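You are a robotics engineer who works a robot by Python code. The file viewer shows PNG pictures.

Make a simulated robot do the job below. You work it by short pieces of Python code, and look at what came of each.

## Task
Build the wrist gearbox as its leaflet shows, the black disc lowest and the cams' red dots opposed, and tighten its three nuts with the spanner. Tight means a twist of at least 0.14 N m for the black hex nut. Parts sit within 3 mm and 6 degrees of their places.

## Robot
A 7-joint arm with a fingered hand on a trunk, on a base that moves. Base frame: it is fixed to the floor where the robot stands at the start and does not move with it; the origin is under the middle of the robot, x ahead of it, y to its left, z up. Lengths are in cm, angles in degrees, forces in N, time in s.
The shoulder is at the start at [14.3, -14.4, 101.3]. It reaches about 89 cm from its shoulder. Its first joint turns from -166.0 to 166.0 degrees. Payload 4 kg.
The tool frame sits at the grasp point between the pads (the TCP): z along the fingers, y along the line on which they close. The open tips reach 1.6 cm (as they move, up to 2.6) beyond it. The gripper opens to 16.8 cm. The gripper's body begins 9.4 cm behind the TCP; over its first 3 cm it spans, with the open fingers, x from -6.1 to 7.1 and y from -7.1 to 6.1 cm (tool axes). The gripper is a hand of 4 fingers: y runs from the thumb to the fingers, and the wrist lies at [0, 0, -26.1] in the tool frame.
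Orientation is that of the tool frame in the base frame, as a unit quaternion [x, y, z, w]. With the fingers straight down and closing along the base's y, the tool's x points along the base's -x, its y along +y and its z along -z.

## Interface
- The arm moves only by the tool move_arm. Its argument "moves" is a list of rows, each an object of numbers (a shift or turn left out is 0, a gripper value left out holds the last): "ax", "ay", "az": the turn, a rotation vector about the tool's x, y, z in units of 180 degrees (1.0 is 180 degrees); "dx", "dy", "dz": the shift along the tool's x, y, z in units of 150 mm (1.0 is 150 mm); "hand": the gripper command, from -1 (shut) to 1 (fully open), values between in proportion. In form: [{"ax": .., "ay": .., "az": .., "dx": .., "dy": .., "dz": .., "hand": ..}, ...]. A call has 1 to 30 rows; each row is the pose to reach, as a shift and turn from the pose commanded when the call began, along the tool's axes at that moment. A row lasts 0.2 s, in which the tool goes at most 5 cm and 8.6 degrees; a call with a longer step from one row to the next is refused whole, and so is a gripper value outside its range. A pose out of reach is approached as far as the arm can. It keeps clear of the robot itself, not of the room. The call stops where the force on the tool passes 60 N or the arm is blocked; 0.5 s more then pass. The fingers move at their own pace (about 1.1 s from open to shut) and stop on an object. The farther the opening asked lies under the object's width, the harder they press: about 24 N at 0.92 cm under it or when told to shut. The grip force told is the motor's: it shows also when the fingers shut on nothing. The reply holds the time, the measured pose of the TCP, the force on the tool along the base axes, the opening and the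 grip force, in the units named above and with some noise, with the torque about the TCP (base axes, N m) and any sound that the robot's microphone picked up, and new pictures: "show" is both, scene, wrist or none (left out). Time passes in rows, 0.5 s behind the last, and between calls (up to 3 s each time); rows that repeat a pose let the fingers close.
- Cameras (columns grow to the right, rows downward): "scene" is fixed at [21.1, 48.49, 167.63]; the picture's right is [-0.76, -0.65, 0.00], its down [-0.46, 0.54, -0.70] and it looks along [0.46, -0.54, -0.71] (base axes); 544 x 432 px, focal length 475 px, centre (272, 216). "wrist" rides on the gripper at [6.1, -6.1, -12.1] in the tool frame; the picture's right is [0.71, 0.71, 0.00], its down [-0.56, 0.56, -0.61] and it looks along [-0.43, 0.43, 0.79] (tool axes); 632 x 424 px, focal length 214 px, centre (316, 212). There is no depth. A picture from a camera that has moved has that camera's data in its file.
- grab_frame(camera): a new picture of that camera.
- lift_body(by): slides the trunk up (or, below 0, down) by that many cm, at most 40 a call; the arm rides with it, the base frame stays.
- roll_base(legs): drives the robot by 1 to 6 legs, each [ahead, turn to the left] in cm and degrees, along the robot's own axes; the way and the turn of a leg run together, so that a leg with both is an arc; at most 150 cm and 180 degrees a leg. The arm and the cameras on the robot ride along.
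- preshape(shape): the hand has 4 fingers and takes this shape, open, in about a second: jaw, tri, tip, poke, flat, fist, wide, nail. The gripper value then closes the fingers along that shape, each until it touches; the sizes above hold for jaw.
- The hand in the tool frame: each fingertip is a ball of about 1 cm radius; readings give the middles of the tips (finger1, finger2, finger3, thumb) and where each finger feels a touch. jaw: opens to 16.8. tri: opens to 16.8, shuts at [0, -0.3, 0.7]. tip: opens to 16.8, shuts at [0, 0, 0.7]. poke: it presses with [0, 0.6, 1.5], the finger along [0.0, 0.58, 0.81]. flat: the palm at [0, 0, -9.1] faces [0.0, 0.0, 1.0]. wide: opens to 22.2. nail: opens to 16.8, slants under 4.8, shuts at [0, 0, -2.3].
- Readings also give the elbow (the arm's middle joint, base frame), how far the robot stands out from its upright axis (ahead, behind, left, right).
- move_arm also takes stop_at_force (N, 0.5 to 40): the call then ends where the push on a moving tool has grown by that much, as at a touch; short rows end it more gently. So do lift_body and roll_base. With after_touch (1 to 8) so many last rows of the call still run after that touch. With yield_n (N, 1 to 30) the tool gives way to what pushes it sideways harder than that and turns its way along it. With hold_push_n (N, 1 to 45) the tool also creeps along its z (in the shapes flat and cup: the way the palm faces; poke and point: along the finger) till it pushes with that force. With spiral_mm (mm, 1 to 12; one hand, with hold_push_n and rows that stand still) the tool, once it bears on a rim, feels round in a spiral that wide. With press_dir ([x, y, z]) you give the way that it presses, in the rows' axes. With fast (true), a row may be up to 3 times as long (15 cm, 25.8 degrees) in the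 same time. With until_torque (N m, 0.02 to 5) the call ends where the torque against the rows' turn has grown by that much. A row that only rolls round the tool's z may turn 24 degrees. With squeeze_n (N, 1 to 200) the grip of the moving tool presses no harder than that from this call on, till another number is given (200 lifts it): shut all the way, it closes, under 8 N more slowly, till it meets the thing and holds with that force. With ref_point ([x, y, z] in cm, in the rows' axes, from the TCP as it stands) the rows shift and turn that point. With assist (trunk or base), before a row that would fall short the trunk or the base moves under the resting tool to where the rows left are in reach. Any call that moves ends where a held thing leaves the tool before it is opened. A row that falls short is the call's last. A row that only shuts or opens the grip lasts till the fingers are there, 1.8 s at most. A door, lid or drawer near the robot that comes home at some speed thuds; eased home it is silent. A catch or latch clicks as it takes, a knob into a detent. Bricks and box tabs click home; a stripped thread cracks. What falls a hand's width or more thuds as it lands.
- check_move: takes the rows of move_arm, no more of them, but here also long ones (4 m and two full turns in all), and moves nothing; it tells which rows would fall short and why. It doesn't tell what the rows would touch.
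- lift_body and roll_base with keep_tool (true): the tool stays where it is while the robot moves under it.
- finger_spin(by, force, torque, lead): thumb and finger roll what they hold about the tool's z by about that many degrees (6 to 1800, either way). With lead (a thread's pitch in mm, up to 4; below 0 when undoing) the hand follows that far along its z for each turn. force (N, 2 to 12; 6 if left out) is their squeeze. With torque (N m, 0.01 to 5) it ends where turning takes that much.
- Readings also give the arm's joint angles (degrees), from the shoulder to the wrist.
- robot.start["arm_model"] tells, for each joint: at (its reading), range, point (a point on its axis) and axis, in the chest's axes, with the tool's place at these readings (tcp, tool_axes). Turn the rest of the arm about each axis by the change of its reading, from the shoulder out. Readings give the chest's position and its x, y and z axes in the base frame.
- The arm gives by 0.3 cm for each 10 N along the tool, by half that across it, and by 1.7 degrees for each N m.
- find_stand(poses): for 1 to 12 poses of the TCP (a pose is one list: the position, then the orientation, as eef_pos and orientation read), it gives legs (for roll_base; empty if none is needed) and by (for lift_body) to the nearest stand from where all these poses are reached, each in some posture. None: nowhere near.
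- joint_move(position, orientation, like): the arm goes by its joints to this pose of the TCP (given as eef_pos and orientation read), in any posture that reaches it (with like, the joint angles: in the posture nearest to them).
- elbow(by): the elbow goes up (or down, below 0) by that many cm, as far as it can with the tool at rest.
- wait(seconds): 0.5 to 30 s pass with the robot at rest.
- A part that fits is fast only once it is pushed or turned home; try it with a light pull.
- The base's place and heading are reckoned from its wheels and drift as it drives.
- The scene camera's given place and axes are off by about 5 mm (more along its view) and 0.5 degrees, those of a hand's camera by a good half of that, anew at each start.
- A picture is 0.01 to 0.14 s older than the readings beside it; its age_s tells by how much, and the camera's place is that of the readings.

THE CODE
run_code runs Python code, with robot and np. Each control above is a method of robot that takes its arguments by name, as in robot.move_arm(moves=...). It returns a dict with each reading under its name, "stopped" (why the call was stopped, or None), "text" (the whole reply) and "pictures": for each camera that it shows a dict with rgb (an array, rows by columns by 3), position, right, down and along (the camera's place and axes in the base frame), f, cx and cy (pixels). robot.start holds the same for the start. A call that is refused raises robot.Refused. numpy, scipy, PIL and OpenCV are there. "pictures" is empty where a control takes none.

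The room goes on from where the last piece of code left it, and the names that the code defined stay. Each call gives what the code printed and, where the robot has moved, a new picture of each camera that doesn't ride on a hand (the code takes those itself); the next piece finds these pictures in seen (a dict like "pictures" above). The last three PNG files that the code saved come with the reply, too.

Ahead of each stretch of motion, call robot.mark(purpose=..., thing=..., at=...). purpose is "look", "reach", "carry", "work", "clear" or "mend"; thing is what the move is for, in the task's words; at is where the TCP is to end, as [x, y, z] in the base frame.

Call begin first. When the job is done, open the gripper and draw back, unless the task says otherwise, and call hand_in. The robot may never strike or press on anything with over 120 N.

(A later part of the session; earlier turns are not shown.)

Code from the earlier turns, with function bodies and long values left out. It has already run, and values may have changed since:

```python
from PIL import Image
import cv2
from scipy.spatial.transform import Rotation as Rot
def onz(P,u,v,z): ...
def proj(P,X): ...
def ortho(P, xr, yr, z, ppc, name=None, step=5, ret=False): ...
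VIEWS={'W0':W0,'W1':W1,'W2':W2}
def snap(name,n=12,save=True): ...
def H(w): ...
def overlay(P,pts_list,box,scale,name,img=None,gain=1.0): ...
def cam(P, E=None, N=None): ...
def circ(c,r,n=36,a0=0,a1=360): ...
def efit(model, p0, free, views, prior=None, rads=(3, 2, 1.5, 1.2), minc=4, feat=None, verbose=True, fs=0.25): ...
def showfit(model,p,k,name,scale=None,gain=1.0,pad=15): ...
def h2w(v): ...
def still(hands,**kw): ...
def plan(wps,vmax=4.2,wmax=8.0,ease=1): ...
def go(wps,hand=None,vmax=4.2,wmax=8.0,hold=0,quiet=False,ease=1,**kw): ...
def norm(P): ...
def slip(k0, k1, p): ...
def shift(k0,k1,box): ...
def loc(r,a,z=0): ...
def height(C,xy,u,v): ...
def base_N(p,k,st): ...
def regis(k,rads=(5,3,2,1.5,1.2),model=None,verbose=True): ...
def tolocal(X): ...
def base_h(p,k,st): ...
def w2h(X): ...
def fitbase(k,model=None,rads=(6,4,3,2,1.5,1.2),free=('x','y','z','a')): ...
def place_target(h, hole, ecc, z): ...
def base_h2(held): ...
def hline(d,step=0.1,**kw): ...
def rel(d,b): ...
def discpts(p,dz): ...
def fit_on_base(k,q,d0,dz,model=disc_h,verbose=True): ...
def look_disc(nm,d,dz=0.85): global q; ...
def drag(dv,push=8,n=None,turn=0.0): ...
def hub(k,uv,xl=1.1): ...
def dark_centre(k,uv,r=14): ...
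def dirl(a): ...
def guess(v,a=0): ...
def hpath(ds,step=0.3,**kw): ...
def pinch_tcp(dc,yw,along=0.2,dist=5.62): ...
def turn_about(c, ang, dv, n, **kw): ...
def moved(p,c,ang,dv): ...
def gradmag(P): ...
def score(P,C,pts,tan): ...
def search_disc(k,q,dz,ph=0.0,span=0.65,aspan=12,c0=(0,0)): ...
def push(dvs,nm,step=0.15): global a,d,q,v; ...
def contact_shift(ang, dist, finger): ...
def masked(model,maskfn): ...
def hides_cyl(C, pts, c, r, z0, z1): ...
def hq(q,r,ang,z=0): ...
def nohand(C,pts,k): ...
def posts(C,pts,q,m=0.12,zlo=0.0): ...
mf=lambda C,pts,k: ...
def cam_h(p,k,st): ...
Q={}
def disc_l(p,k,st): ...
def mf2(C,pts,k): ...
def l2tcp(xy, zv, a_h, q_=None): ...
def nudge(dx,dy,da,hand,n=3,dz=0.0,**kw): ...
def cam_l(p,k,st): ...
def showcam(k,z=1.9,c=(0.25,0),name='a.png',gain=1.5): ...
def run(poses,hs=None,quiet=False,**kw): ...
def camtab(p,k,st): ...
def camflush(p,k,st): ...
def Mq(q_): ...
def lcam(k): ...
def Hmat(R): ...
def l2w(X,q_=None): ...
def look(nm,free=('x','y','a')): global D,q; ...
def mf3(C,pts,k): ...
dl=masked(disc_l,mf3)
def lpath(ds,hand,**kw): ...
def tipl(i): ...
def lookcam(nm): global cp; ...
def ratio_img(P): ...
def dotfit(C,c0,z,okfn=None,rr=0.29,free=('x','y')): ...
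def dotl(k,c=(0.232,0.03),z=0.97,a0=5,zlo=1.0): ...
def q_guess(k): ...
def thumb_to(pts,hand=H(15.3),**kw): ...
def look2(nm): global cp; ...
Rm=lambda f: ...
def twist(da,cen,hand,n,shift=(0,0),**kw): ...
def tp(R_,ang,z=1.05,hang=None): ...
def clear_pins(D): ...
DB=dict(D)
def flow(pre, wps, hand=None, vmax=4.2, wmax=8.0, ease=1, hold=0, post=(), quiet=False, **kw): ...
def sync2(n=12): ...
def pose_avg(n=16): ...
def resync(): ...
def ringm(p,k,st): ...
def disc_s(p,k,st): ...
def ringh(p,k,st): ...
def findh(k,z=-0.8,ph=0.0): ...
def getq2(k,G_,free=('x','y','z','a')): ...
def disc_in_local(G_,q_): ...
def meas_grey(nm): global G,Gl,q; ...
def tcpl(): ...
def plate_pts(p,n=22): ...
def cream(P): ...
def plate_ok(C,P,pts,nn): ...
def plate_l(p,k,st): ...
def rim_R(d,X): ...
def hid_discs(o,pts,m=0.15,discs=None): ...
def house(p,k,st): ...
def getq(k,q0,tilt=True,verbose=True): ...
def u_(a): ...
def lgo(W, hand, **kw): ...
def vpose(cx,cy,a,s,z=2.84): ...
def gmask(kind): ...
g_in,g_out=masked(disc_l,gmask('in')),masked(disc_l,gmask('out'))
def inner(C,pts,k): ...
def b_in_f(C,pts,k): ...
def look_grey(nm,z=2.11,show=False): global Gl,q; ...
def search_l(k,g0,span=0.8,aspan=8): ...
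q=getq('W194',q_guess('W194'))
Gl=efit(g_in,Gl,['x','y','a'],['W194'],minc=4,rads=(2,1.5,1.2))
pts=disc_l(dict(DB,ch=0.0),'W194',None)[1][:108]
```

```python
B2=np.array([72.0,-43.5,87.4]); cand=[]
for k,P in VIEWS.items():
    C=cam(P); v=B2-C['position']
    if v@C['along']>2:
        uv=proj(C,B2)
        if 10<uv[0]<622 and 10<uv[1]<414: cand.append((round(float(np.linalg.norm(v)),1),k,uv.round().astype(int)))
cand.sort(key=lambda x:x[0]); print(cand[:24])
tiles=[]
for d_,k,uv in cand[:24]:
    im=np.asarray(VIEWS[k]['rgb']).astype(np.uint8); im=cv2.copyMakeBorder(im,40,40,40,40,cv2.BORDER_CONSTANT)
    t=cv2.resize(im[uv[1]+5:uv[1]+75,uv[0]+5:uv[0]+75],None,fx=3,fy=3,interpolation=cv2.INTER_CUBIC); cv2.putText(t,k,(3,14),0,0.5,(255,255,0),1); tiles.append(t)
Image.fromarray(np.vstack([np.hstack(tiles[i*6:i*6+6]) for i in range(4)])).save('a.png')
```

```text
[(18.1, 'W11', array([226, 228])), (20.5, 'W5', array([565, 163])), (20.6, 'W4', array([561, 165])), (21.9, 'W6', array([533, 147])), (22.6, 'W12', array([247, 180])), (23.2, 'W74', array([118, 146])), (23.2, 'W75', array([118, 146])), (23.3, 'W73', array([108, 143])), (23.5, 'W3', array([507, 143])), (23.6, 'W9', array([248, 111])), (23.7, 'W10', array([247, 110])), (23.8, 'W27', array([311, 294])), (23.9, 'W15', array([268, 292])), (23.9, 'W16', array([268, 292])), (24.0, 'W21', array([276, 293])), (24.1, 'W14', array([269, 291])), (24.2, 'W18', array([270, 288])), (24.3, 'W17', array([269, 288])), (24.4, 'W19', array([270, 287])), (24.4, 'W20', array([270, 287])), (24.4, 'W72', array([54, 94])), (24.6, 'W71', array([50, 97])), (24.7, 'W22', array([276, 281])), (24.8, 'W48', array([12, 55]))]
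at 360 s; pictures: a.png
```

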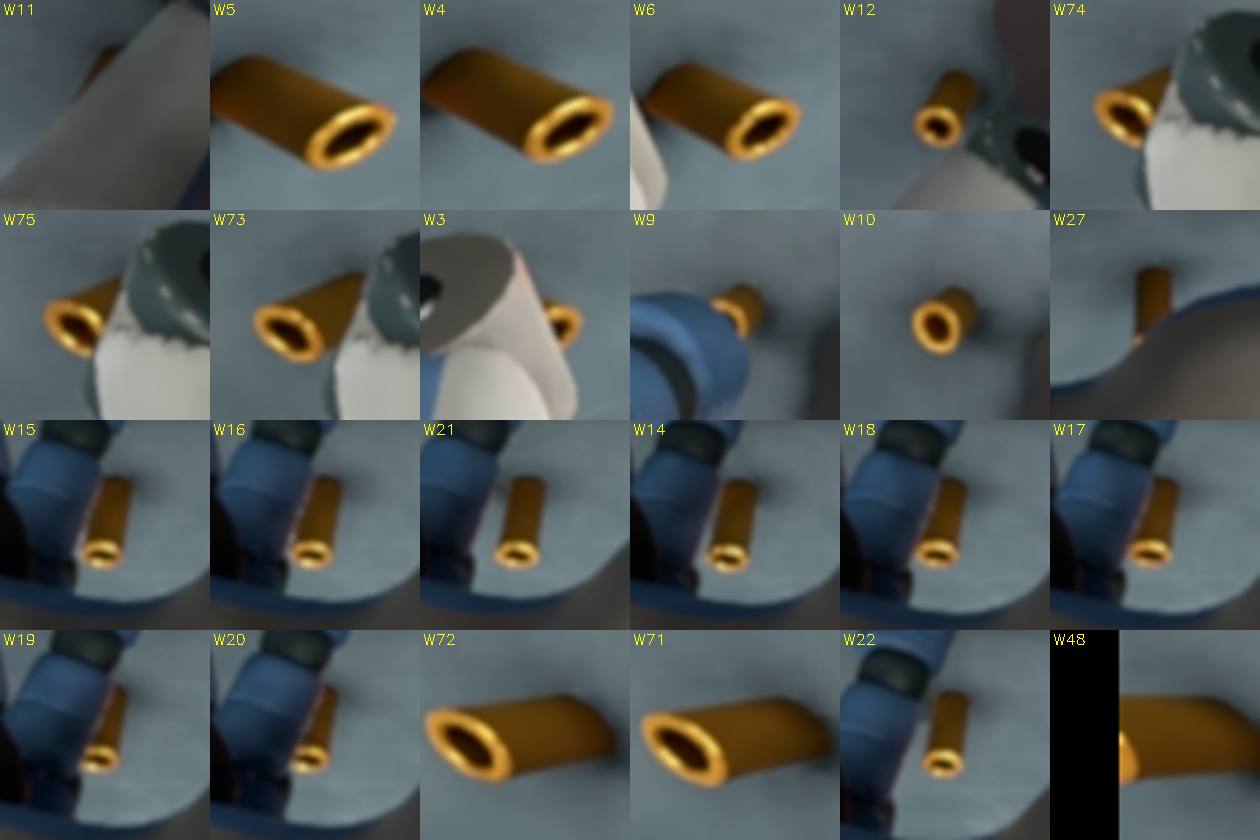

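```python
def cyl_edges(C,p,st,inner=True,n=8):
    # upright cylinder: top centre (x,y,z), radius r, height h, bore ri; sides as seen from C
    c=np.array([p['x'],p['y'],p['z']]); M=Rot.from_rotvec(np.radians([p.get('tx',0),p.get('ty',0),0])).as_matrix()
    v=M.T@(C['position']-c); d=np.hypot(v[0],v[1]); az=np.degrees(np.arctan2(v[1],v[0])); off=np.degrees(np.arccos(min(1,p['r']/d)))
    if st is None: st=az
    P_=[];T_=[]
    for s in (-1,1):
        b=u_(az+s*off)*p['r']; P_.append(b+np.linspace(-0.15,-0.85,n)[:,None]*[0,0,p['h']]); T_.append(np.tile([0,0,1.],(n,1)))
    o=circ((0,0,0),p['r'],14,st+100,st+260); P_.append(o[0]); T_.append(o[1])
    o=circ((0,0,-p['h']),p['r'],10,st-65,st+65); P_.append(o[0]); T_.append(o[1])
    if inner: o=circ((0,0,0),p['ri'],14); P_.append(o[0]); T_.append(o[1])
    return np.vstack(P_)@M.T+c,np.vstack(T_)@M.T,st
def bush_w(p,k,st):
    C=cam(VIEWS[k]); pts,tan,s2=cyl_edges(C,p,None if st is None else st[0])
    ok=nohand(C,pts,k) if st is None else st[1]
    return C,pts,tan,ok,(s2,ok)
tiles=[]
for k,uv in [('W4',(561+14,165+7)),('W5',(565+12,163+9)),('W6',(533+9,147+7)),('W72',(54-22,94+3)),('W10',(247-3,110+4)),('W12',(247-2,180+7))]:
    c=onz(cam(VIEWS[k]),uv[0],uv[1],88.75)
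    p=dict(x=c[0],y=c[1],z=88.75,r=0.68,ri=0.4,h=2.8)
    def m(p,k,st): return bush_w(dict(p,h=p['z']-85.95),k,st)
    p=efit(m,p,['x','y'],[k],minc=3,rads=(4,3,2),verbose=False); print(k,end=' ')
    p=efit(m,p,['x','y','z','r','ri'],[k],minc=3,rads=(2,1.5,1.2))
    C=cam(VIEWS[k]); uvs=proj(C,m(p,k,None)[1]); cc=uvs.mean(0).astype(int); cc=np.clip(cc,36,[596,388])
    tiles.append(overlay(C,[uvs],(cc[0]-36,cc[1]-36,cc[0]+36,cc[1]+36),5.5,None))
Image.fromarray(np.vstack([np.hstack(tiles[:3]),np.hstack(tiles[3:])])).save('a.png')
```

```text
W4 x=71.431(0.020) y=-43.924(0.012) z=88.913(0.018) r=0.640(0.004) ri=0.377(0.008) | n [49] rms 0.28
W5 x=71.412(0.022) y=-44.123(0.013) z=88.936(0.019) r=0.633(0.004) ri=0.366(0.009) | n [47] rms 0.26
W6 x=71.407(0.021) y=-44.104(0.012) z=89.097(0.022) r=0.622(0.005) ri=0.384(0.009) | n [49] rms 0.27
W72 x=72.022(0.006) y=-43.510(0.012) z=88.669(0.014) r=0.675(0.004) ri=0.404(0.007) | n [54] rms 0.22
W10 x=72.048(0.015) y=-43.502(0.011) z=88.572(0.061) r=0.687(0.009) ri=0.396(0.009) | n [48] rms 0.21
W12 x=72.081(0.020) y=-43.487(0.008) z=88.622(0.037) r=0.683(0.010) ri=0.378(0.010) | n [52] rms 0.24
at 360 s; pictures: a.png
```

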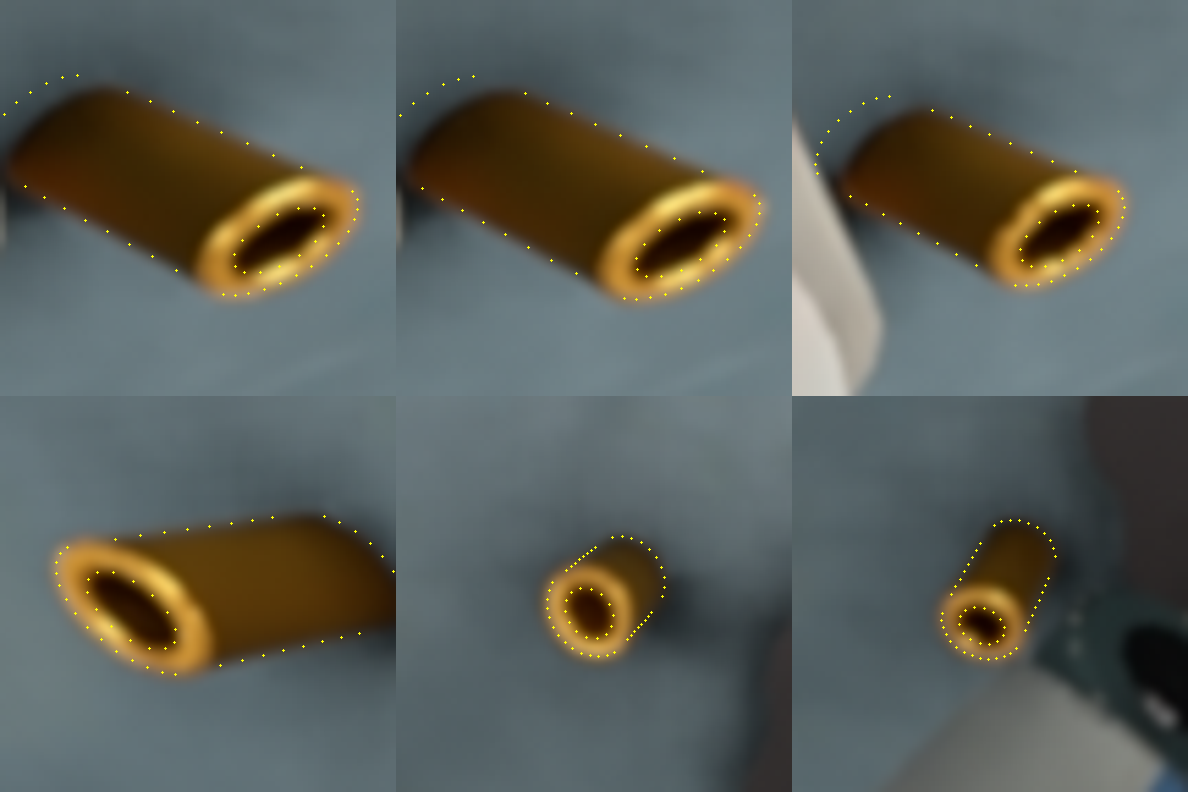

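```python
def thumb_at(p,h,Ro=8.6,z=2.72):
    t=np.array([p[0],p[1],0])-Ro*u_(h+270); return (t[0],t[1],z,h)
c=tcpl(); cg=np.array([Gl['x'],Gl['y'],0])
Wf=thumb_at(cg+6.3*u_(260),20); W0=(c[0]+0.05,c[1]+0.25,2.85,34)
W=[W0,W0]+[tuple(np.array(W0)*(1-f)+np.array(Wf)*f+np.array([-0.5*np.sin(np.pi*f),-0.35*np.sin(np.pi*f),0,0])) for f in (0.2,0.5,0.8,1.0)]+[thumb_at(cg+5.85*u_(258),20),thumb_at(cg+5.55*u_(258),20)]
for w in W:
    T_=np.array([w[0],w[1],0]); tips=[T_+8.6*u_(w[3]+a_) for a_ in (180,90,0,270)]
    print(np.round(w,2),'R',[round(float(np.linalg.norm(t-cg)),2) for t in tips],'stud',round(min(np.linalg.norm(t-7.2*u_(s)) for t in tips for s in (90,210,330)),2))
robot.mark(purpose='mend',thing='grey disc',at=[float(x) for x in l2w(W[-1][:3])])
r=lgo(W,H(15.3))
look_grey('W195',show=True)
```

```text
[-0.62 -2.24  2.85 34.  ] R [10.04, 7.07, 7.48, 10.34] stud 3.76
[-0.62 -2.24  2.85 34.  ] R [10.04, 7.07, 7.48, 10.34] stud 3.76
[-1.69 -1.65  2.82 31.2 ] R [10.45, 8.15, 6.8, 9.44] stud 3.76
[-3.06 -0.6   2.78 27.  ] R [11.15, 9.7, 6.13, 8.23] stud 4.58
[-4.02  0.74  2.75 22.8 ] R [11.74, 11.18, 6.07, 7.06] stud 5.01
[-4.5   1.74  2.72 20.  ] R [12.16, 12.16, 6.29, 6.3] stud 4.38
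[-4.62  2.22  2.72 20.  ] R [12.25, 12.63, 6.59, 5.85] stud 4.02
[-4.56  2.51  2.72 20.  ] R [12.18, 12.83, 6.87, 5.55] stud 3.93
t 362.4 pos [72.54, -18.4, 92.54] yaw -71.6 tilt 0.3 F [0.0, -0.6, -0.6] T [-0.01, 0.01, 0.02] w 15.27 ff 0.1 stop None q [68.9, -63.0, 5.1, 124.6, -0.1, 50.1, -24.1]
    joints allow a turn about the tool's z of: [210.0, -150.0]
    stops so far: 2, the hardest at 87 N
   tips [[8.64, 0.06, 0.77], [0.0, 8.6, 0.69], [-8.61, 0.0, 0.66], [0.02, -8.59, 0.49]]
W195 cam in tool [  6.1   -6.06 -11.95] by cmd [  6.    -6.09 -11.99] tips [[8.64, 0.06, 0.77], [0.0, 8.6, 0.69], [-8.61, 0.0, 0.66], [0.02, -8.59, 0.49]]
x=-0.500(0.005) y=-0.133(0.004) a=-3.385(0.109) | n [82] rms 0.24
tcp [-4.46  2.43  2.67] h 19.9
  tip 0 R 12.12 az 184.9 z 1.92  tip 1 R 12.69 az 126.3 z 2.00  tip 2 R 6.88 az 56.5 z 1.99  tip 3 R 5.61 az 262.5 z 2.15
at 362 s; pictures: scene, wrist.png
```

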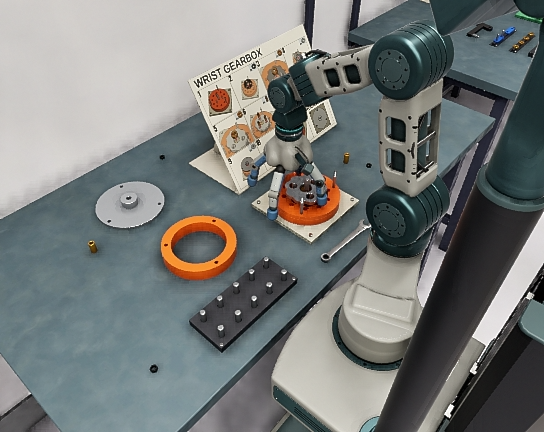

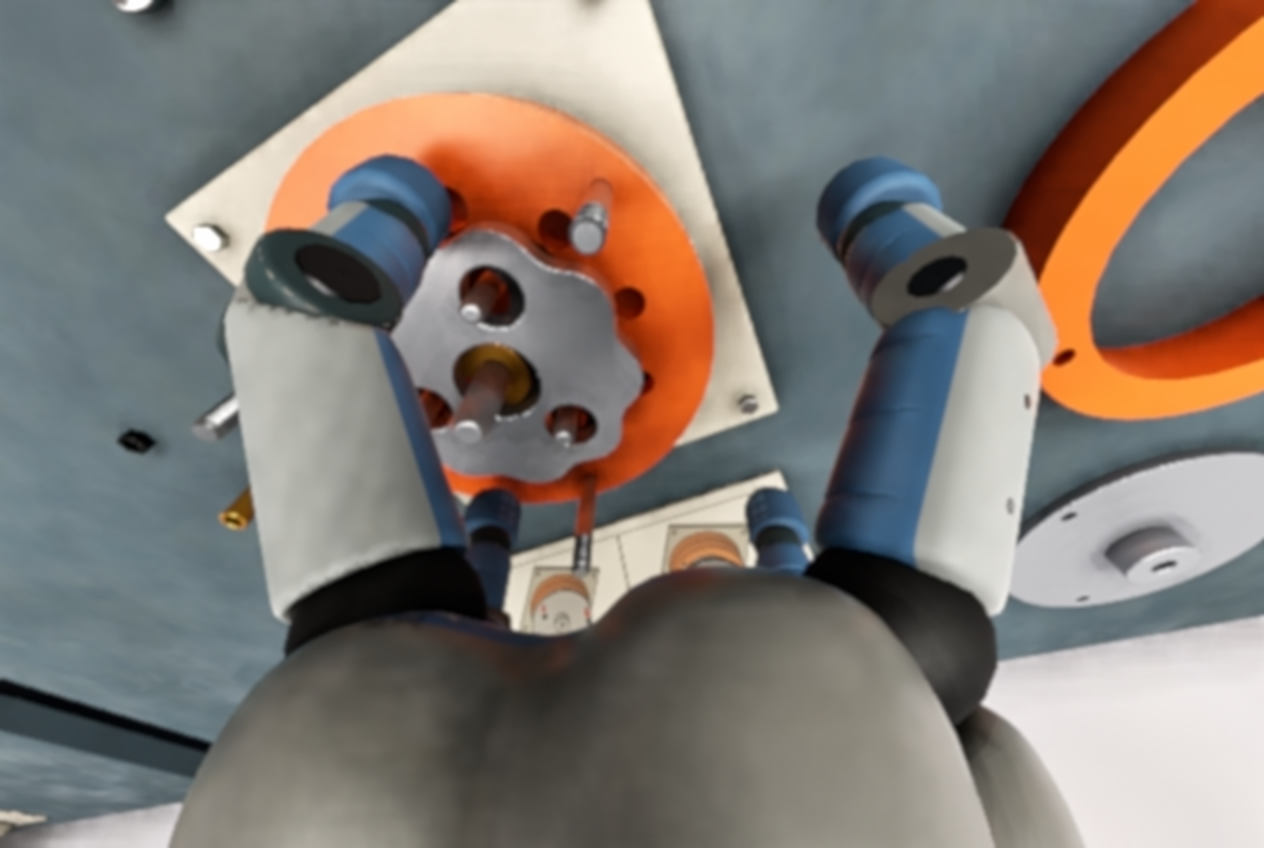

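```python
r=lpath([(0.1,0.15,-0.03,0),(0.24,0.26,-0.03,0),(0.38,0.31,-0.03,0)],H(15.3))
look_grey('W196',z=2.07)
```

```text
t 363.2 pos [72.81, -18.67, 92.36] yaw -71.6 tilt 0.3 F [0.3, 0.4, -0.2] T [0.0, 0.04, -0.02] w 15.29 ff 0.0 stop None q [68.9, -62.4, 5.7, 123.9, -0.1, 50.3, -24.6]
    touch: [-, -, -, [-0.55, -7.97, 0.57]]
    joints allow a turn about the tool's z of: [210.0, -150.0]
    stops so far: 2, the hardest at 87 N
   tips [[8.64, 0.06, 0.77], [0.0, 8.6, 0.69], [-8.61, 0.0, 0.66], [-0.03, -8.72, 0.54]]
W196 cam in tool [  6.16  -6.04 -12.13] by cmd [  6.21  -6.07 -12.  ] tips [[8.64, 0.06, 0.77], [0.0, 8.6, 0.69], [-8.61, 0.0, 0.66], [-0.03, -8.72, 0.54]]
x=-0.374(0.005) y=-0.010(0.005) a=-1.305(0.115) | n [77] rms 0.26
tcp [-4.18  2.7   2.67] h 19.8
  tip 0 R 11.96 az 182.1 z 1.91  tip 1 R 12.73 az 123.2 z 2.00  tip 2 R 7.08 az 54.0 z 2.00  tip 3 R 5.54 az 262.7 z 2.10
at 363 s; pictures: scene
```

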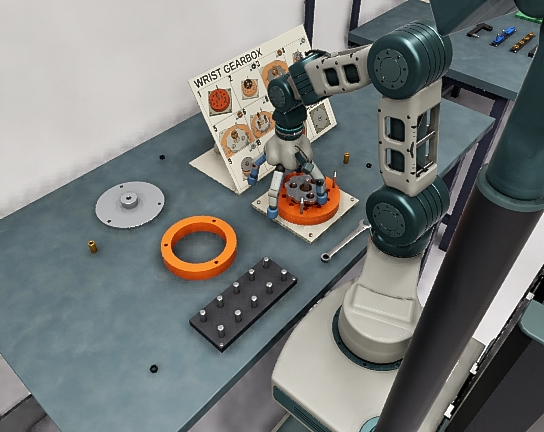

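```python
W=[(-4.1,2.1,2.75,19.8),(-3.2,1.5,2.75,19.8),(-1.2,1.36,2.7,19.8),(0.9,1.36,2.6,19.8),(1.8,1.36,2.5,19.8),(2.1,1.36,2.5,19.8),(2.25,1.36,2.5,19.8)]
robot.mark(purpose='mend',thing='grey disc',at=[float(x) for x in l2w(W[-1][:3])])
r=lgo(W,H(15.3))
look_grey('W197',z=2.07,show=True)
```

```text
t 365.1 pos [71.31, -25.15, 92.23] yaw -71.6 tilt 0.3 F [0.3, 1.0, -0.1] T [0.04, 0.02, -0.02] w 15.29 ff 0.1 stop None q [74.1, -56.8, 8.0, 121.4, -0.2, 50.5, -35.4]
    touch: [[7.84, -0.08, 0.26], -, -, -]
    joints allow a turn about the tool's z of: [220.0, -140.0]
    stops so far: 2, the hardest at 87 N
   tips [[8.71, 0.02, 0.63], [0.0, 8.6, 0.69], [-8.61, 0.0, 0.66], [0.06, -8.62, 0.57]]
W197 cam in tool [  6.21  -6.07 -12.05] by cmd [  6.16  -6.13 -11.99] tips [[8.71, 0.02, 0.63], [0.0, 8.6, 0.69], [-8.61, 0.0, 0.66], [0.06, -8.62, 0.57]]
x=-0.319(0.004) y=-0.028(0.004) a=-1.003(0.087) | n [95] rms 0.28
tcp [2.24 1.36 2.46] h 19.9
  tip 0 R 5.85 az 196.5 z 1.87  tip 1 R 9.48 az 93.3 z 1.79  tip 2 R 11.50 az 23.1 z 1.76  tip 3 R 8.66 az 309.9 z 1.86
at 365 s; pictures: scene, wrist.png
```

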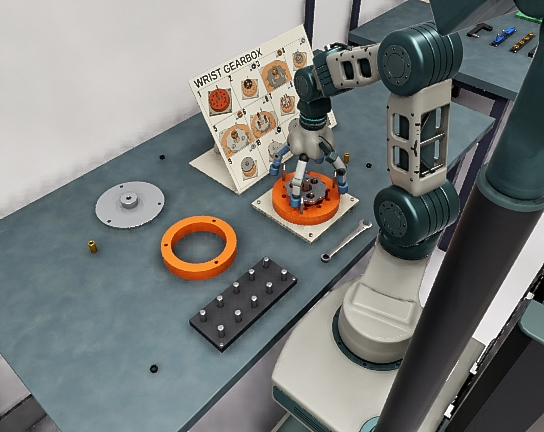

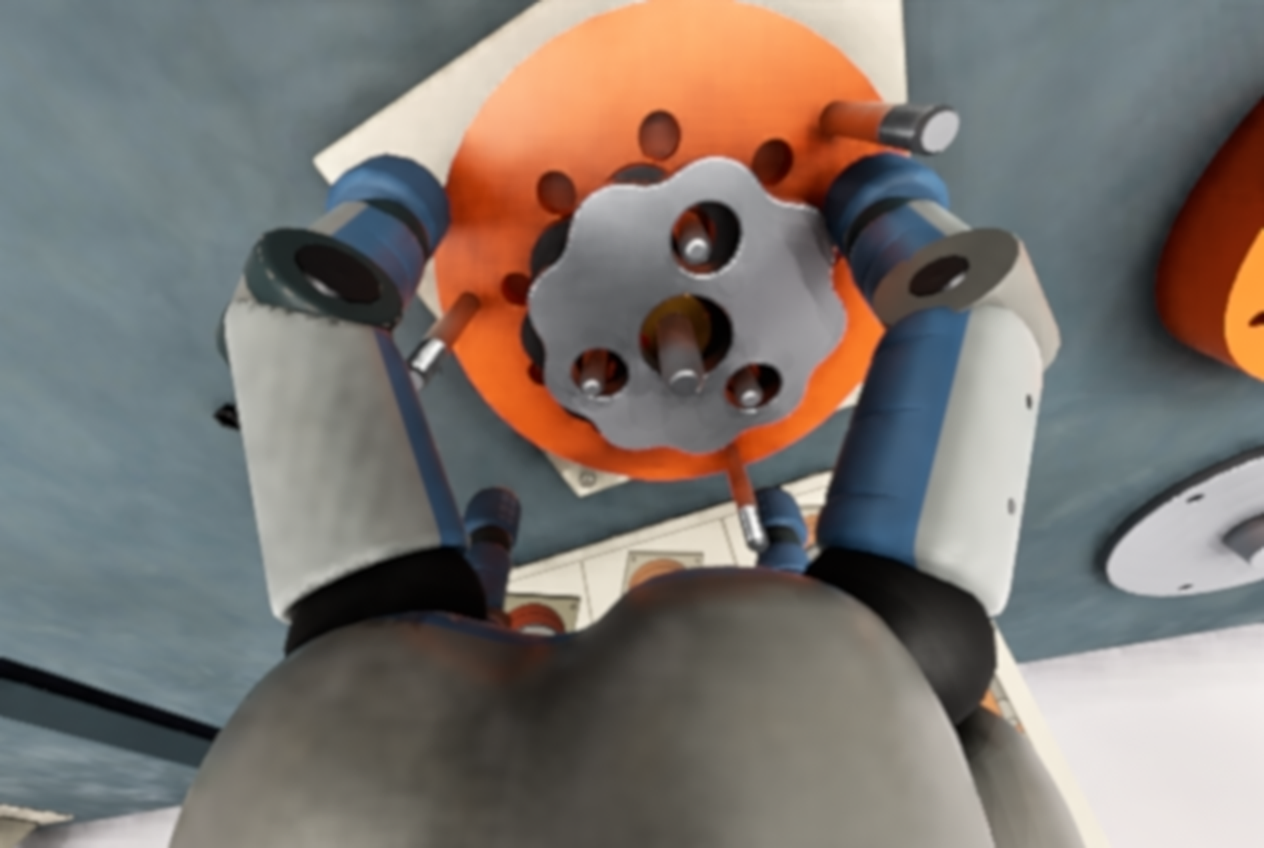

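```python
r=lpath([(0.04,0.0,0,0),(0.08,0.01,0,0)],H(15.3))
look_grey('W198',z=2.07)
```

```text
t 365.8 pos [71.35, -25.2, 92.23] yaw -71.6 tilt 0.3 F [-0.3, 0.7, -0.7] T [-0.01, 0.01, 0.0] w 15.36 ff 0.1 stop None q [74.1, -56.7, 8.1, 121.2, -0.2, 50.5, -35.5]
    touch: [[7.99, -0.1, 0.24], -, -, -]
    joints allow a turn about the tool's z of: [220.0, -140.0]
    stops so far: 2, the hardest at 87 N
   tips [[8.7, 0.06, 0.68], [0.0, 8.6, 0.69], [-8.61, 0.0, 0.66], [0.06, -8.62, 0.57]]
W198 cam in tool [  6.19  -6.09 -12.08] by cmd [  6.17  -6.11 -12.02] tips [[8.7, 0.06, 0.68], [0.0, 8.6, 0.69], [-8.61, 0.0, 0.66], [0.06, -8.62, 0.57]]
x=-0.324(0.004) y=-0.027(0.004) a=-0.946(0.089) | n [95] rms 0.29
tcp [2.28 1.39 2.47] h 19.9
  tip 0 R 5.79 az 195.9 z 1.82  tip 1 R 9.51 az 92.9 z 1.79  tip 2 R 11.55 az 23.1 z 1.77  tip 3 R 8.66 az 310.2 z 1.88
at 366 s; pictures: scene
```

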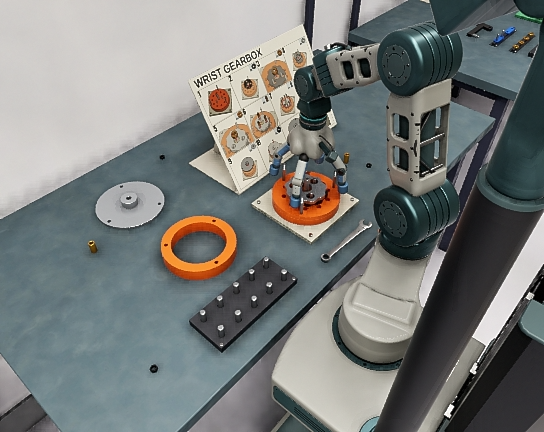

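```python
r=lpath([(0.05,0.0,0,0),(0.1,0.0,0,0)],H(15.3))
look_grey('W199',z=2.07)
```

```text
t 366.5 pos [71.39, -25.39, 92.43] yaw -71.8 tilt 0.2 F [-0.1, 0.6, -0.3] T [0.03, -0.01, 0.0] w 15.26 ff 0.1 stop None q [74.1, -56.5, 8.3, 121.0, -0.2, 50.6, -35.6]
    touch: [[7.89, -0.23, 0.29], -, -, -]
    joints allow a turn about the tool's z of: [220.0, -140.0]
    stops so far: 2, the hardest at 87 N
   tips [[8.59, 0.06, 0.58], [0.0, 8.6, 0.69], [-8.61, 0.0, 0.66], [0.06, -8.62, 0.57]]
W199 cam in tool [  6.22  -6.05 -11.94] by cmd [  6.13  -6.02 -12.08] tips [[8.59, 0.06, 0.58], [0.0, 8.6, 0.69], [-8.61, 0.0, 0.66], [0.06, -8.62, 0.57]]
x=-0.118(0.004) y=-0.118(0.004) a=2.084(0.093) | n [98] rms 0.29
tcp [2.45 1.43 2.48] h 19.8
  tip 0 R 5.69 az 191.2 z 1.93  tip 1 R 9.65 az 90.0 z 1.80  tip 2 R 11.57 az 20.7 z 1.80  tip 3 R 8.53 az 307.5 z 1.90
at 367 s; pictures: scene
```

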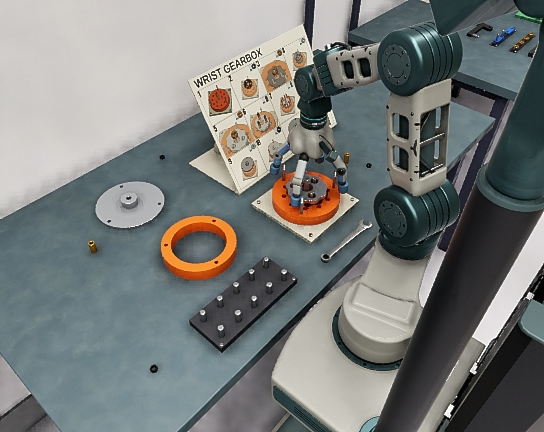

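```python
cg=np.array([Gl['x'],Gl['y'],0])
Wf=thumb_at(cg+5.9*u_(303),19.8,z=2.75); c=tcpl()
W=[(c[0]-0.5,c[1]+0.2,2.6,19.8),(c[0]-1.5,c[1]+1.0,2.75,19.8),Wf]
robot.mark(purpose='mend',thing='grey disc',at=[float(x) for x in l2w(W[-1][:3])])
r=lgo(W,H(15.3))
look_grey('W200',z=2.07,show=True)
for z in (1.97,2.07,2.17):
    print(z,end=' ');efit(g_in,dict(Gl,z=z,z0=z-0.97),['x','y','a'],['W199'],minc=4,rads=(1.5,1.2));print(z,end=' ');efit(g_in,dict(Gl,z=z,z0=z-0.97),['x','y','a'],['W200'],minc=4,rads=(1.5,1.2))
```

```text
t 367.6 pos [72.98, -23.22, 92.54] yaw -71.6 tilt 0.2 F [0.1, -0.4, -0.6] T [-0.01, 0.0, -0.03] w 15.32 ff 0.0 stop None q [70.9, -57.1, 8.5, 120.2, 0.0, 51.2, -32.0]
    joints allow a turn about the tool's z of: [210.0, -140.0]
    stops so far: 2, the hardest at 87 N
   tips [[8.59, 0.06, 0.58], [0.0, 8.6, 0.69], [-8.61, 0.0, 0.66], [0.06, -8.62, 0.57]]
W200 cam in tool [  6.21  -5.91 -11.9 ] by cmd [  6.05  -5.97 -11.87] tips [[8.59, 0.06, 0.58], [0.0, 8.6, 0.69], [-8.61, 0.0, 0.66], [0.06, -8.62, 0.57]]
x=-0.144(0.004) y=-0.091(0.004) a=2.010(0.089) | n [93] rms 0.33
tcp [0.2  3.06 2.69] h 19.9
  tip 0 R 7.76 az 175.8 z 2.13  tip 1 R 11.53 az 100.9 z 2.00  tip 2 R 10.40 az 33.8 z 2.01  tip 3 R 5.92 az 300.9 z 2.12
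1.97 x=-0.112(0.005) y=-0.063(0.005) a=2.007(0.100) | n [87] rms 0.33
1.97 x=-0.127(0.005) y=-0.040(0.004) a=1.959(0.094) | n [73] rms 0.29
2.07 x=-0.118(0.004) y=-0.118(0.004) a=2.082(0.093) | n [98] rms 0.29
2.07 x=-0.144(0.004) y=-0.091(0.004) a=2.010(0.089) | n [93] rms 0.33
2.17 x=-0.121(0.003) y=-0.169(0.004) a=2.048(0.084) | n [98] rms 0.26
2.17 x=-0.159(0.004) y=-0.137(0.004) a=2.109(0.088) | n [96] rms 0.28
at 368 s; pictures: scene, wrist.png
```

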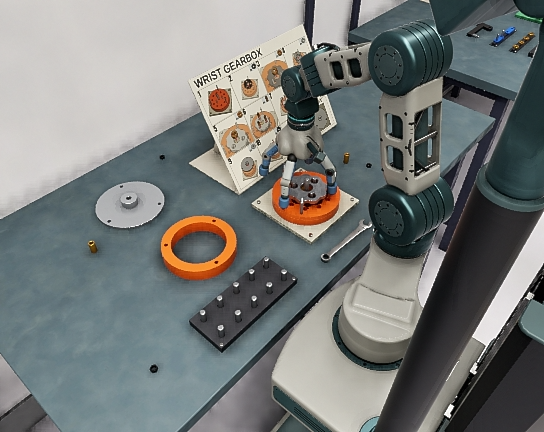

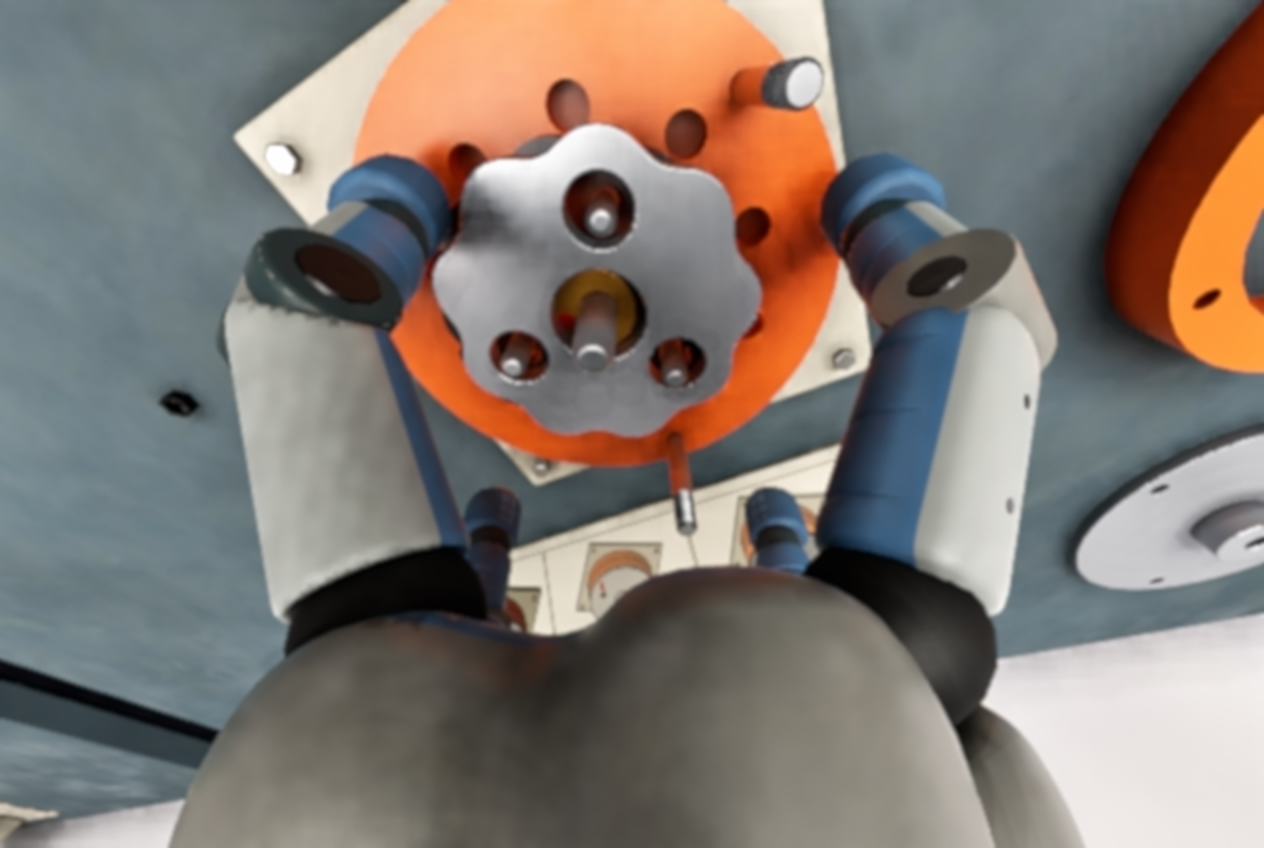

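```python
th0=tcpl()+8.6*u_(270-q['a']); print(th0)
r=lpath([(x-th0[0],y-th0[1],0.02,0) for x,y in [(2.77,-5.04),(2.56,-4.92),(2.36,-4.825)]],H(15.3))
look_grey('W201',z=2.0)
```

```text
[ 3.12 -5.02  2.69]
t 368.4 pos [73.2, -22.34, 92.66] yaw -71.5 tilt 0.2 F [-0.4, -0.3, 0.5] T [0.0, 0.01, 0.03] w 15.28 ff 0.0 stop None q [70.2, -57.5, 8.0, 120.5, 0.0, 51.3, -31.0]
    touch: [-, -, -, [0.35, -8.19, 0.61]]
    joints allow a turn about the tool's z of: [210.0, -140.0]
    stops so far: 2, the hardest at 87 N
   tips [[8.62, -0.01, 0.78], [0.0, 8.6, 0.69], [-8.61, 0.0, 0.66], [0.06, -8.62, 0.57]]
W201 cam in tool [  6.13  -6.13 -11.88] by cmd [  6.08  -6.16 -11.95] tips [[8.62, -0.01, 0.78], [0.0, 8.6, 0.69], [-8.61, 0.0, 0.66], [0.06, -8.62, 0.57]]
x=-0.119(0.005) y=-0.038(0.004) a=1.922(0.092) | n [77] rms 0.30
tcp [-0.5   3.25  2.83] h 20.0
  tip 0 R 8.49 az 175.9 z 2.06  tip 1 R 11.84 az 104.4 z 2.15  tip 2 R 9.91 az 37.0 z 2.15  tip 3 R 5.45 az 295.4 z 2.25
at 368 s; pictures: scene
```

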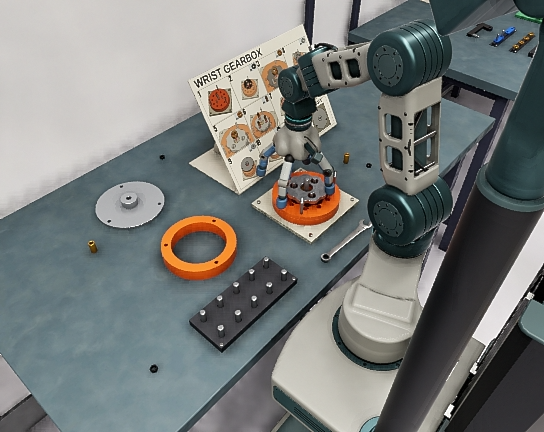

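```python
th0=tcpl()+8.6*u_(270-q['a']); print(th0)
r=lpath([(x-th0[0],y-th0[1],z-th0[2],0) for x,y,z in [(2.78,-5.08,2.75),(2.78,-5.06,2.6),(2.6,-4.95,2.6),(2.42,-4.85,2.6)]],H(15.3))
look_grey('W202',z=2.0)
```

```text
[ 2.44 -4.84  2.83]
t 369.5 pos [73.33, -22.51, 92.4] yaw -71.5 tilt 0.0 F [-0.5, -0.5, 1.7] T [0.03, 0.04, 0.02] w 15.29 ff 0.1 stop None q [70.1, -57.4, 8.3, 120.7, 0.0, 50.9, -31.0]
    touch: [-, -, -, [0.3, -8.11, 0.59]]
    joints allow a turn about the tool's z of: [210.0, -140.0]
    stops so far: 2, the hardest at 87 N
   tips [[8.62, -0.01, 0.78], [0.0, 8.6, 0.69], [-8.61, 0.0, 0.66], [0.04, -8.68, 0.54]]
W202 cam in tool [  6.29  -6.2  -11.97] by cmd [  6.01  -6.12 -12.03] tips [[8.62, -0.01, 0.78], [0.0, 8.6, 0.69], [-8.61, 0.0, 0.66], [0.04, -8.68, 0.54]]
x=-0.188(0.005) y=-0.014(0.004) a=1.127(0.090) | n [71] rms 0.27
tcp [-0.54  3.25  2.6 ] h 20.0
  tip 0 R 8.45 az 176.8 z 1.85  tip 1 R 11.81 az 105.1 z 1.90  tip 2 R 9.92 az 37.6 z 1.92  tip 3 R 5.55 az 296.6 z 2.08
at 369 s; pictures: scene
```

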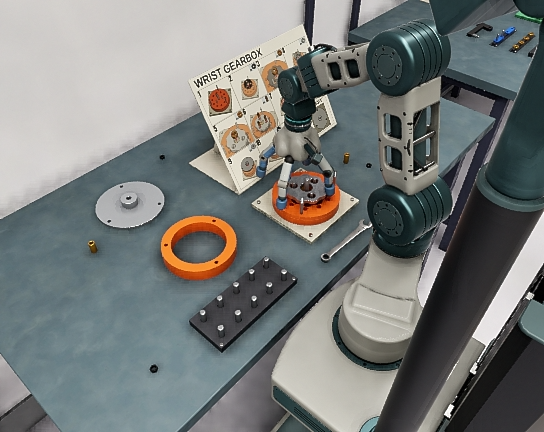

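```python
r=lpath([(-0.075,0.025,0,0)],H(15.3))
look_grey('W203',z=2.0)
```

```text
t 370.1 pos [73.24, -22.29, 92.38] yaw -71.6 tilt 0.2 F [0.6, 0.2, 1.0] T [0.0, 0.05, 0.01] w 15.24 ff 0.0 stop None q [69.9, -57.5, 8.4, 120.7, 0.1, 51.0, -30.7]
    touch: [-, -, -, [0.14, -8.44, 1.13]]
    joints allow a turn about the tool's z of: [210.0, -140.0]
    stops so far: 2, the hardest at 87 N
   tips [[8.62, -0.01, 0.78], [0.0, 8.6, 0.69], [-8.61, 0.0, 0.66], [-0.01, -8.51, 0.68]]
W203 cam in tool [  6.17  -6.25 -12.05] by cmd [  6.07  -6.19 -12.11] tips [[8.62, -0.01, 0.78], [0.0, 8.6, 0.69], [-8.61, 0.0, 0.66], [-0.01, -8.51, 0.68]]
x=-0.468(0.005) y=-0.124(0.004) a=2.792(0.092) | n [67] rms 0.26
tcp [-0.66  3.28  2.59] h 20.0
  tip 0 R 8.30 az 174.1 z 1.84  tip 1 R 11.90 az 102.4 z 1.87  tip 2 R 10.13 az 35.9 z 1.90  tip 3 R 5.34 az 297.9 z 1.94
at 370 s; pictures: scene
```

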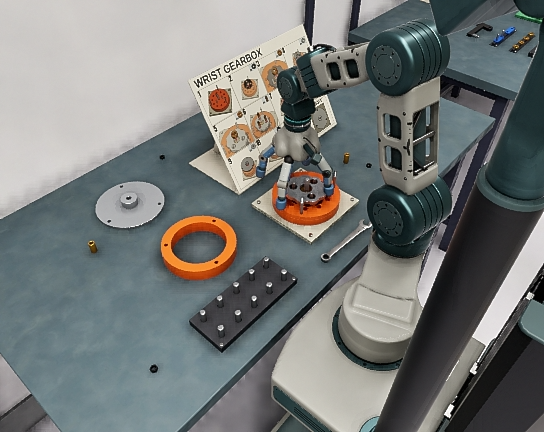

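```python
def gshow(k,name,g=None,gain=1.6):
    C=lcam(k); a_=ortho(C,(-6.5,6.5),(-6.5,6.5),2.0,62,None,step=1); a_=np.clip(a_*gain,0,255).astype(np.uint8).copy()
    def put(pts,col):
        v=pts-C['position']; X=C['position']+v*((2.0-C['position'][2])/v[:,2])[:,None]
        for x,y,_ in X: cv2.circle(a_,(int((6.5-y)*62),int((6.5-x)*62)),1,col,-1)
    put(disc_l(dict(DB,ch=0.0),k,None)[1][:108],(0,255,0))
    if g: put(disc_l(g,k,None)[1],(255,255,0))
    cv2.putText(a_,k,(330,20),0,0.7,(255,255,255),2)
    if name: Image.fromarray(a_).save(name)
    return a_
g202=dict(Gl,x=-0.188,y=-0.014,a=1.127)
Image.fromarray(np.hstack([gshow('W202',None,g202),gshow('W203',None,Gl)])).save('a.png')
snap('W204',n=16); Q['W204']=getq('W204',q_guess('W204')); efit(g_in,Gl,['x','y','a'],['W204'],minc=4,rads=(3,2,1.5,1.2));
efit(g_in,Gl,['x','y','z','a','tx','ty'],['W204'],minc=4,rads=(2,1.5,1.2));efit(g_in,g202,['x','y','z','a','tx','ty'],['W202'],minc=4,rads=(2,1.5,1.2));
```

```text
W204 cam in tool [  6.17  -6.25 -12.05] by cmd [  6.07  -6.19 -12.11] tips [[8.62, -0.01, 0.78], [0.0, 8.6, 0.69], [-8.61, 0.0, 0.66], [-0.01, -8.51, 0.68]]
x=-0.494(0.004) y=-3.297(0.004) z=-2.604(0.006) a=-19.953(0.034) tx=0.220(0.047) ty=-0.188(0.056) | n [140] rms 0.27
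x=-0.470(0.005) y=-0.126(0.004) a=2.786(0.091) | n [69] rms 0.27
x=-0.525(0.007) y=-0.231(0.007) z=2.274(0.025) a=2.763(0.097) tx=-1.821(0.466) ty=0.393(0.268) | n [90] rms 0.27
x=-0.252(0.008) y=-0.130(0.008) z=2.309(0.025) a=1.126(0.093) tx=-2.170(0.414) ty=0.858(0.262) | n [94] rms 0.26
at 370 s; pictures: a.png, wrist.png
```

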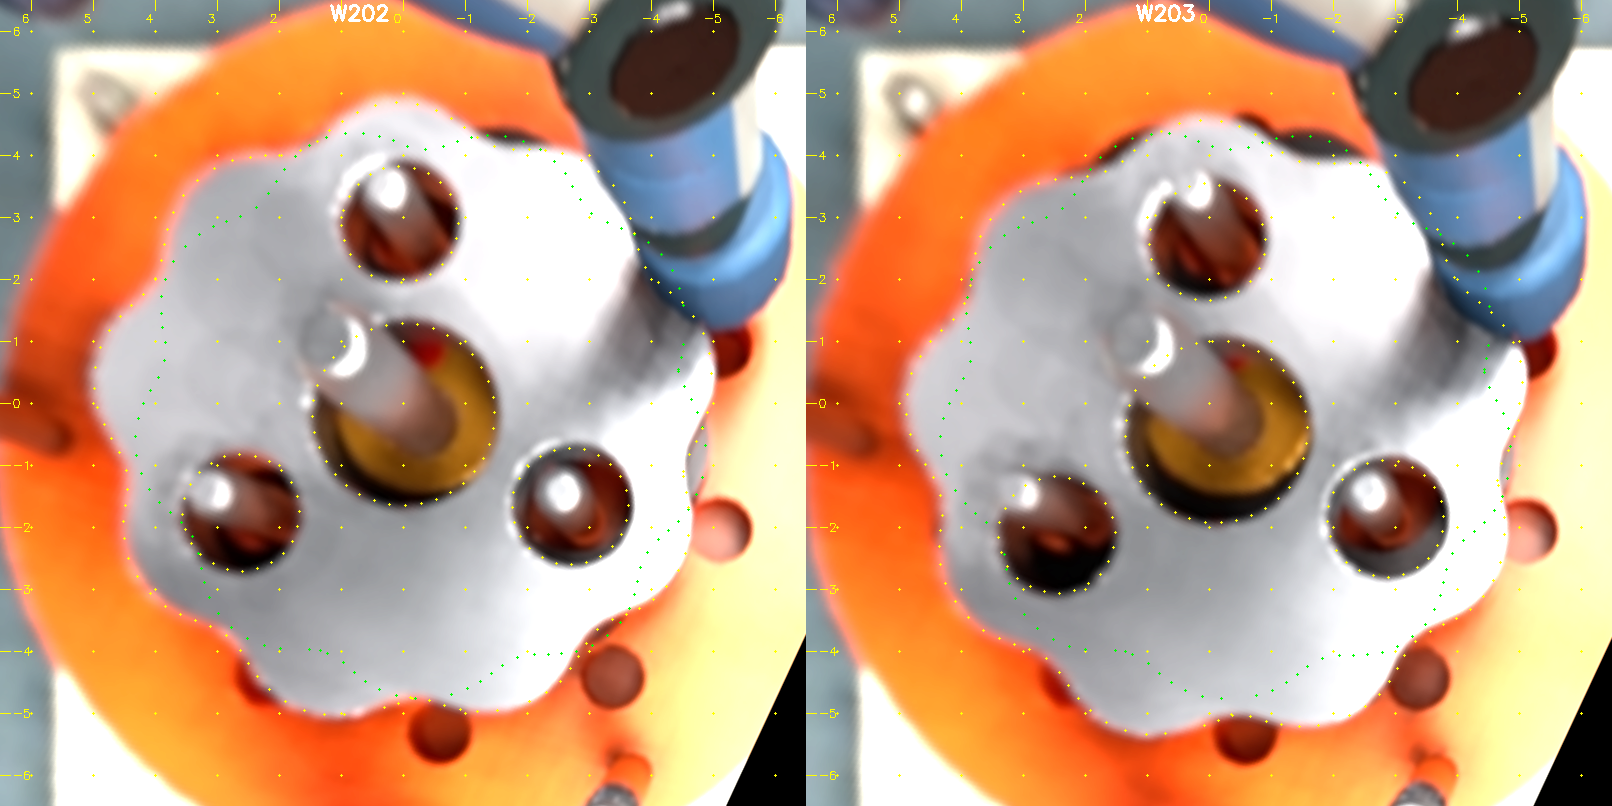

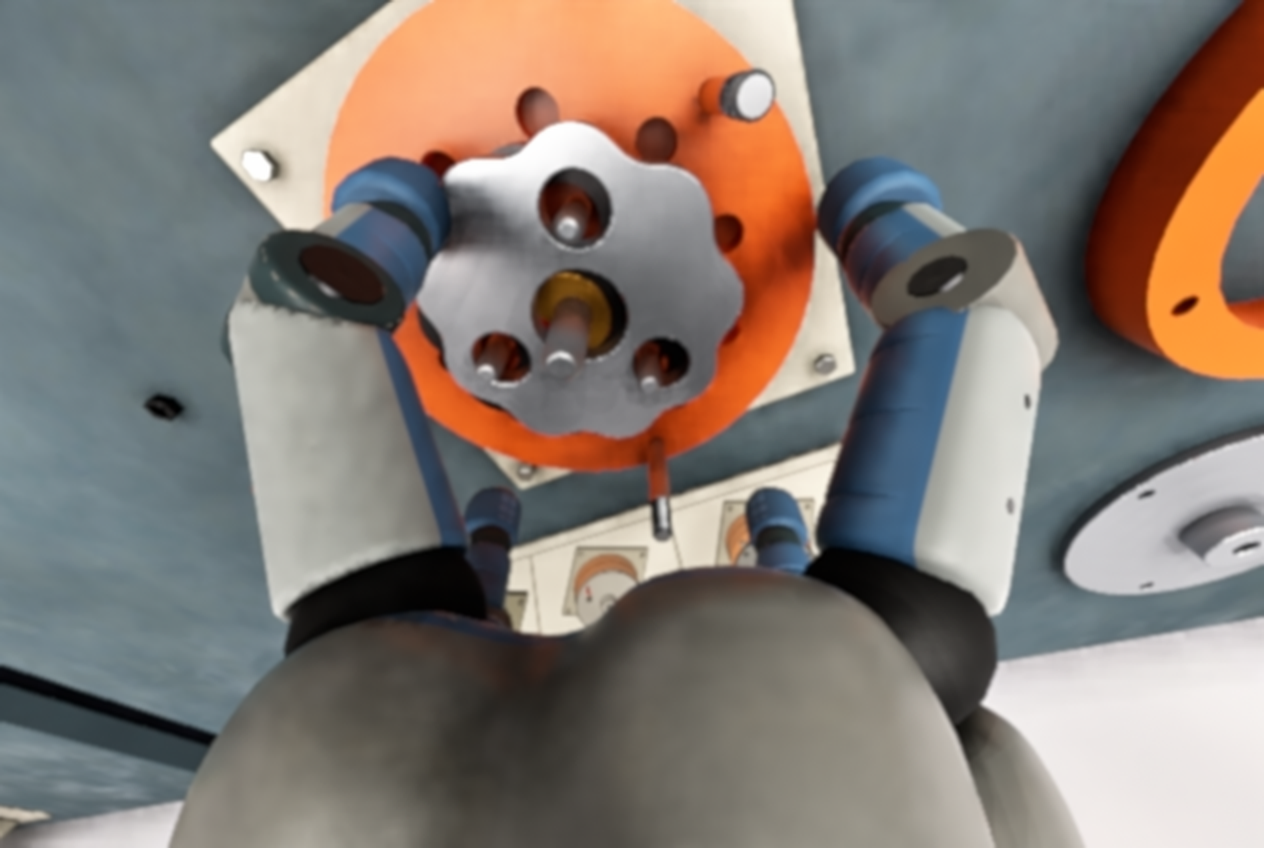

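```python
def fin_at(p,h,fa,Ro=8.6,z=2.5):
    t=np.array([p[0],p[1],0])-Ro*u_(h+fa); return (t[0],t[1],z,h)
c=tcpl()
W=[(c[0]+0.35,c[1]-0.55,2.7,19.5),(c[0]+1.6,c[1]-1.2,2.65,17),fin_at((-6.35,-0.4),15,180)]
robot.mark(purpose='mend',thing='grey disc',at=[float(x) for x in l2w(W[-1][:3])])
r=lgo(W,H(15.3))
look_grey('W205',z=2.0)
print(tcpl()+8.6*u_(180-q['a']))
```

```text
t 371.1 pos [71.57, -24.86, 92.11] yaw -76.5 tilt 0.4 F [0.0, -0.3, 0.4] T [0.03, 0.01, -0.01] w 15.4 ff 0.1 stop None q [76.0, -59.7, 9.2, 120.0, -0.4, 50.5, -29.4]
    joints allow a turn about the tool's z of: [210.0, -140.0]
    stops so far: 2, the hardest at 87 N
   tips [[8.62, -0.01, 0.78], [0.0, 8.6, 0.69], [-8.61, 0.0, 0.66], [-0.07, -8.58, 0.7]]
W205 cam in tool [  6.21  -6.13 -11.99] by cmd [  6.12  -6.31 -11.85] tips [[8.62, -0.01, 0.78], [0.0, 8.6, 0.69], [-8.61, 0.0, 0.66], [-0.07, -8.58, 0.7]]
x=-0.474(0.004) y=-0.168(0.004) a=2.763(0.091) | n [78] rms 0.30
tcp [1.93 1.61 2.35] h 15.0
  tip 0 R 5.94 az 181.7 z 1.61  tip 1 R 10.09 az 86.3 z 1.69  tip 2 R 11.45 az 17.8 z 1.64  tip 3 R 8.01 az 303.2 z 1.62
[-6.37 -0.62  2.35]
at 371 s; pictures: scene
```

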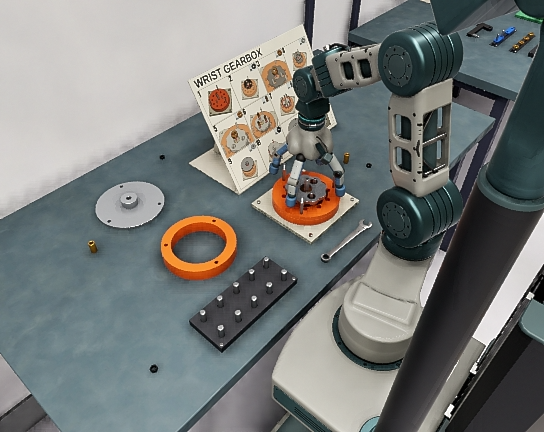

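```python
f0=tcpl()+8.6*u_(180-q['a'])
r=lpath([(x-f0[0],y-f0[1],2.48-f0[2],0) for x,y in [(-6.08,-0.37),(-5.83,-0.12),(-5.58,0.12),(-5.58,0.12),(-5.58,0.12),(-6.05,0.08)]],H(15.3))
look_grey('W206',z=2.0)
```

```text
t 372.8 pos [72.47, -25.22, 92.36] yaw -76.5 tilt 0.4 F [0.9, 0.4, 0.0] T [0.0, 0.0, -0.01] w 15.41 ff 0.1 stop None q [75.1, -58.5, 10.4, 118.0, -0.3, 51.3, -29.8]
    joints allow a turn about the tool's z of: [210.0, -140.0]
    stops so far: 2, the hardest at 87 N
   tips [[8.54, -0.06, 0.7], [0.0, 8.6, 0.69], [-8.61, 0.0, 0.66], [-0.07, -8.58, 0.7]]
W206 cam in tool [  6.32  -6.06 -12.  ] by cmd [  6.16  -6.05 -11.97] tips [[8.54, -0.06, 0.7], [0.0, 8.6, 0.69], [-8.61, 0.0, 0.66], [-0.07, -8.58, 0.7]]
x=-0.403(0.004) y=-0.135(0.004) a=1.573(0.082) | n [81] rms 0.30
tcp [2.28 2.51 2.49] h 15.0
  tip 0 R 5.57 az 174.6 z 1.82  tip 1 R 10.96 az 86.1 z 1.83  tip 2 R 12.03 az 22.4 z 1.79  tip 3 R 7.50 az 309.9 z 1.75
at 373 s; pictures: scene
```

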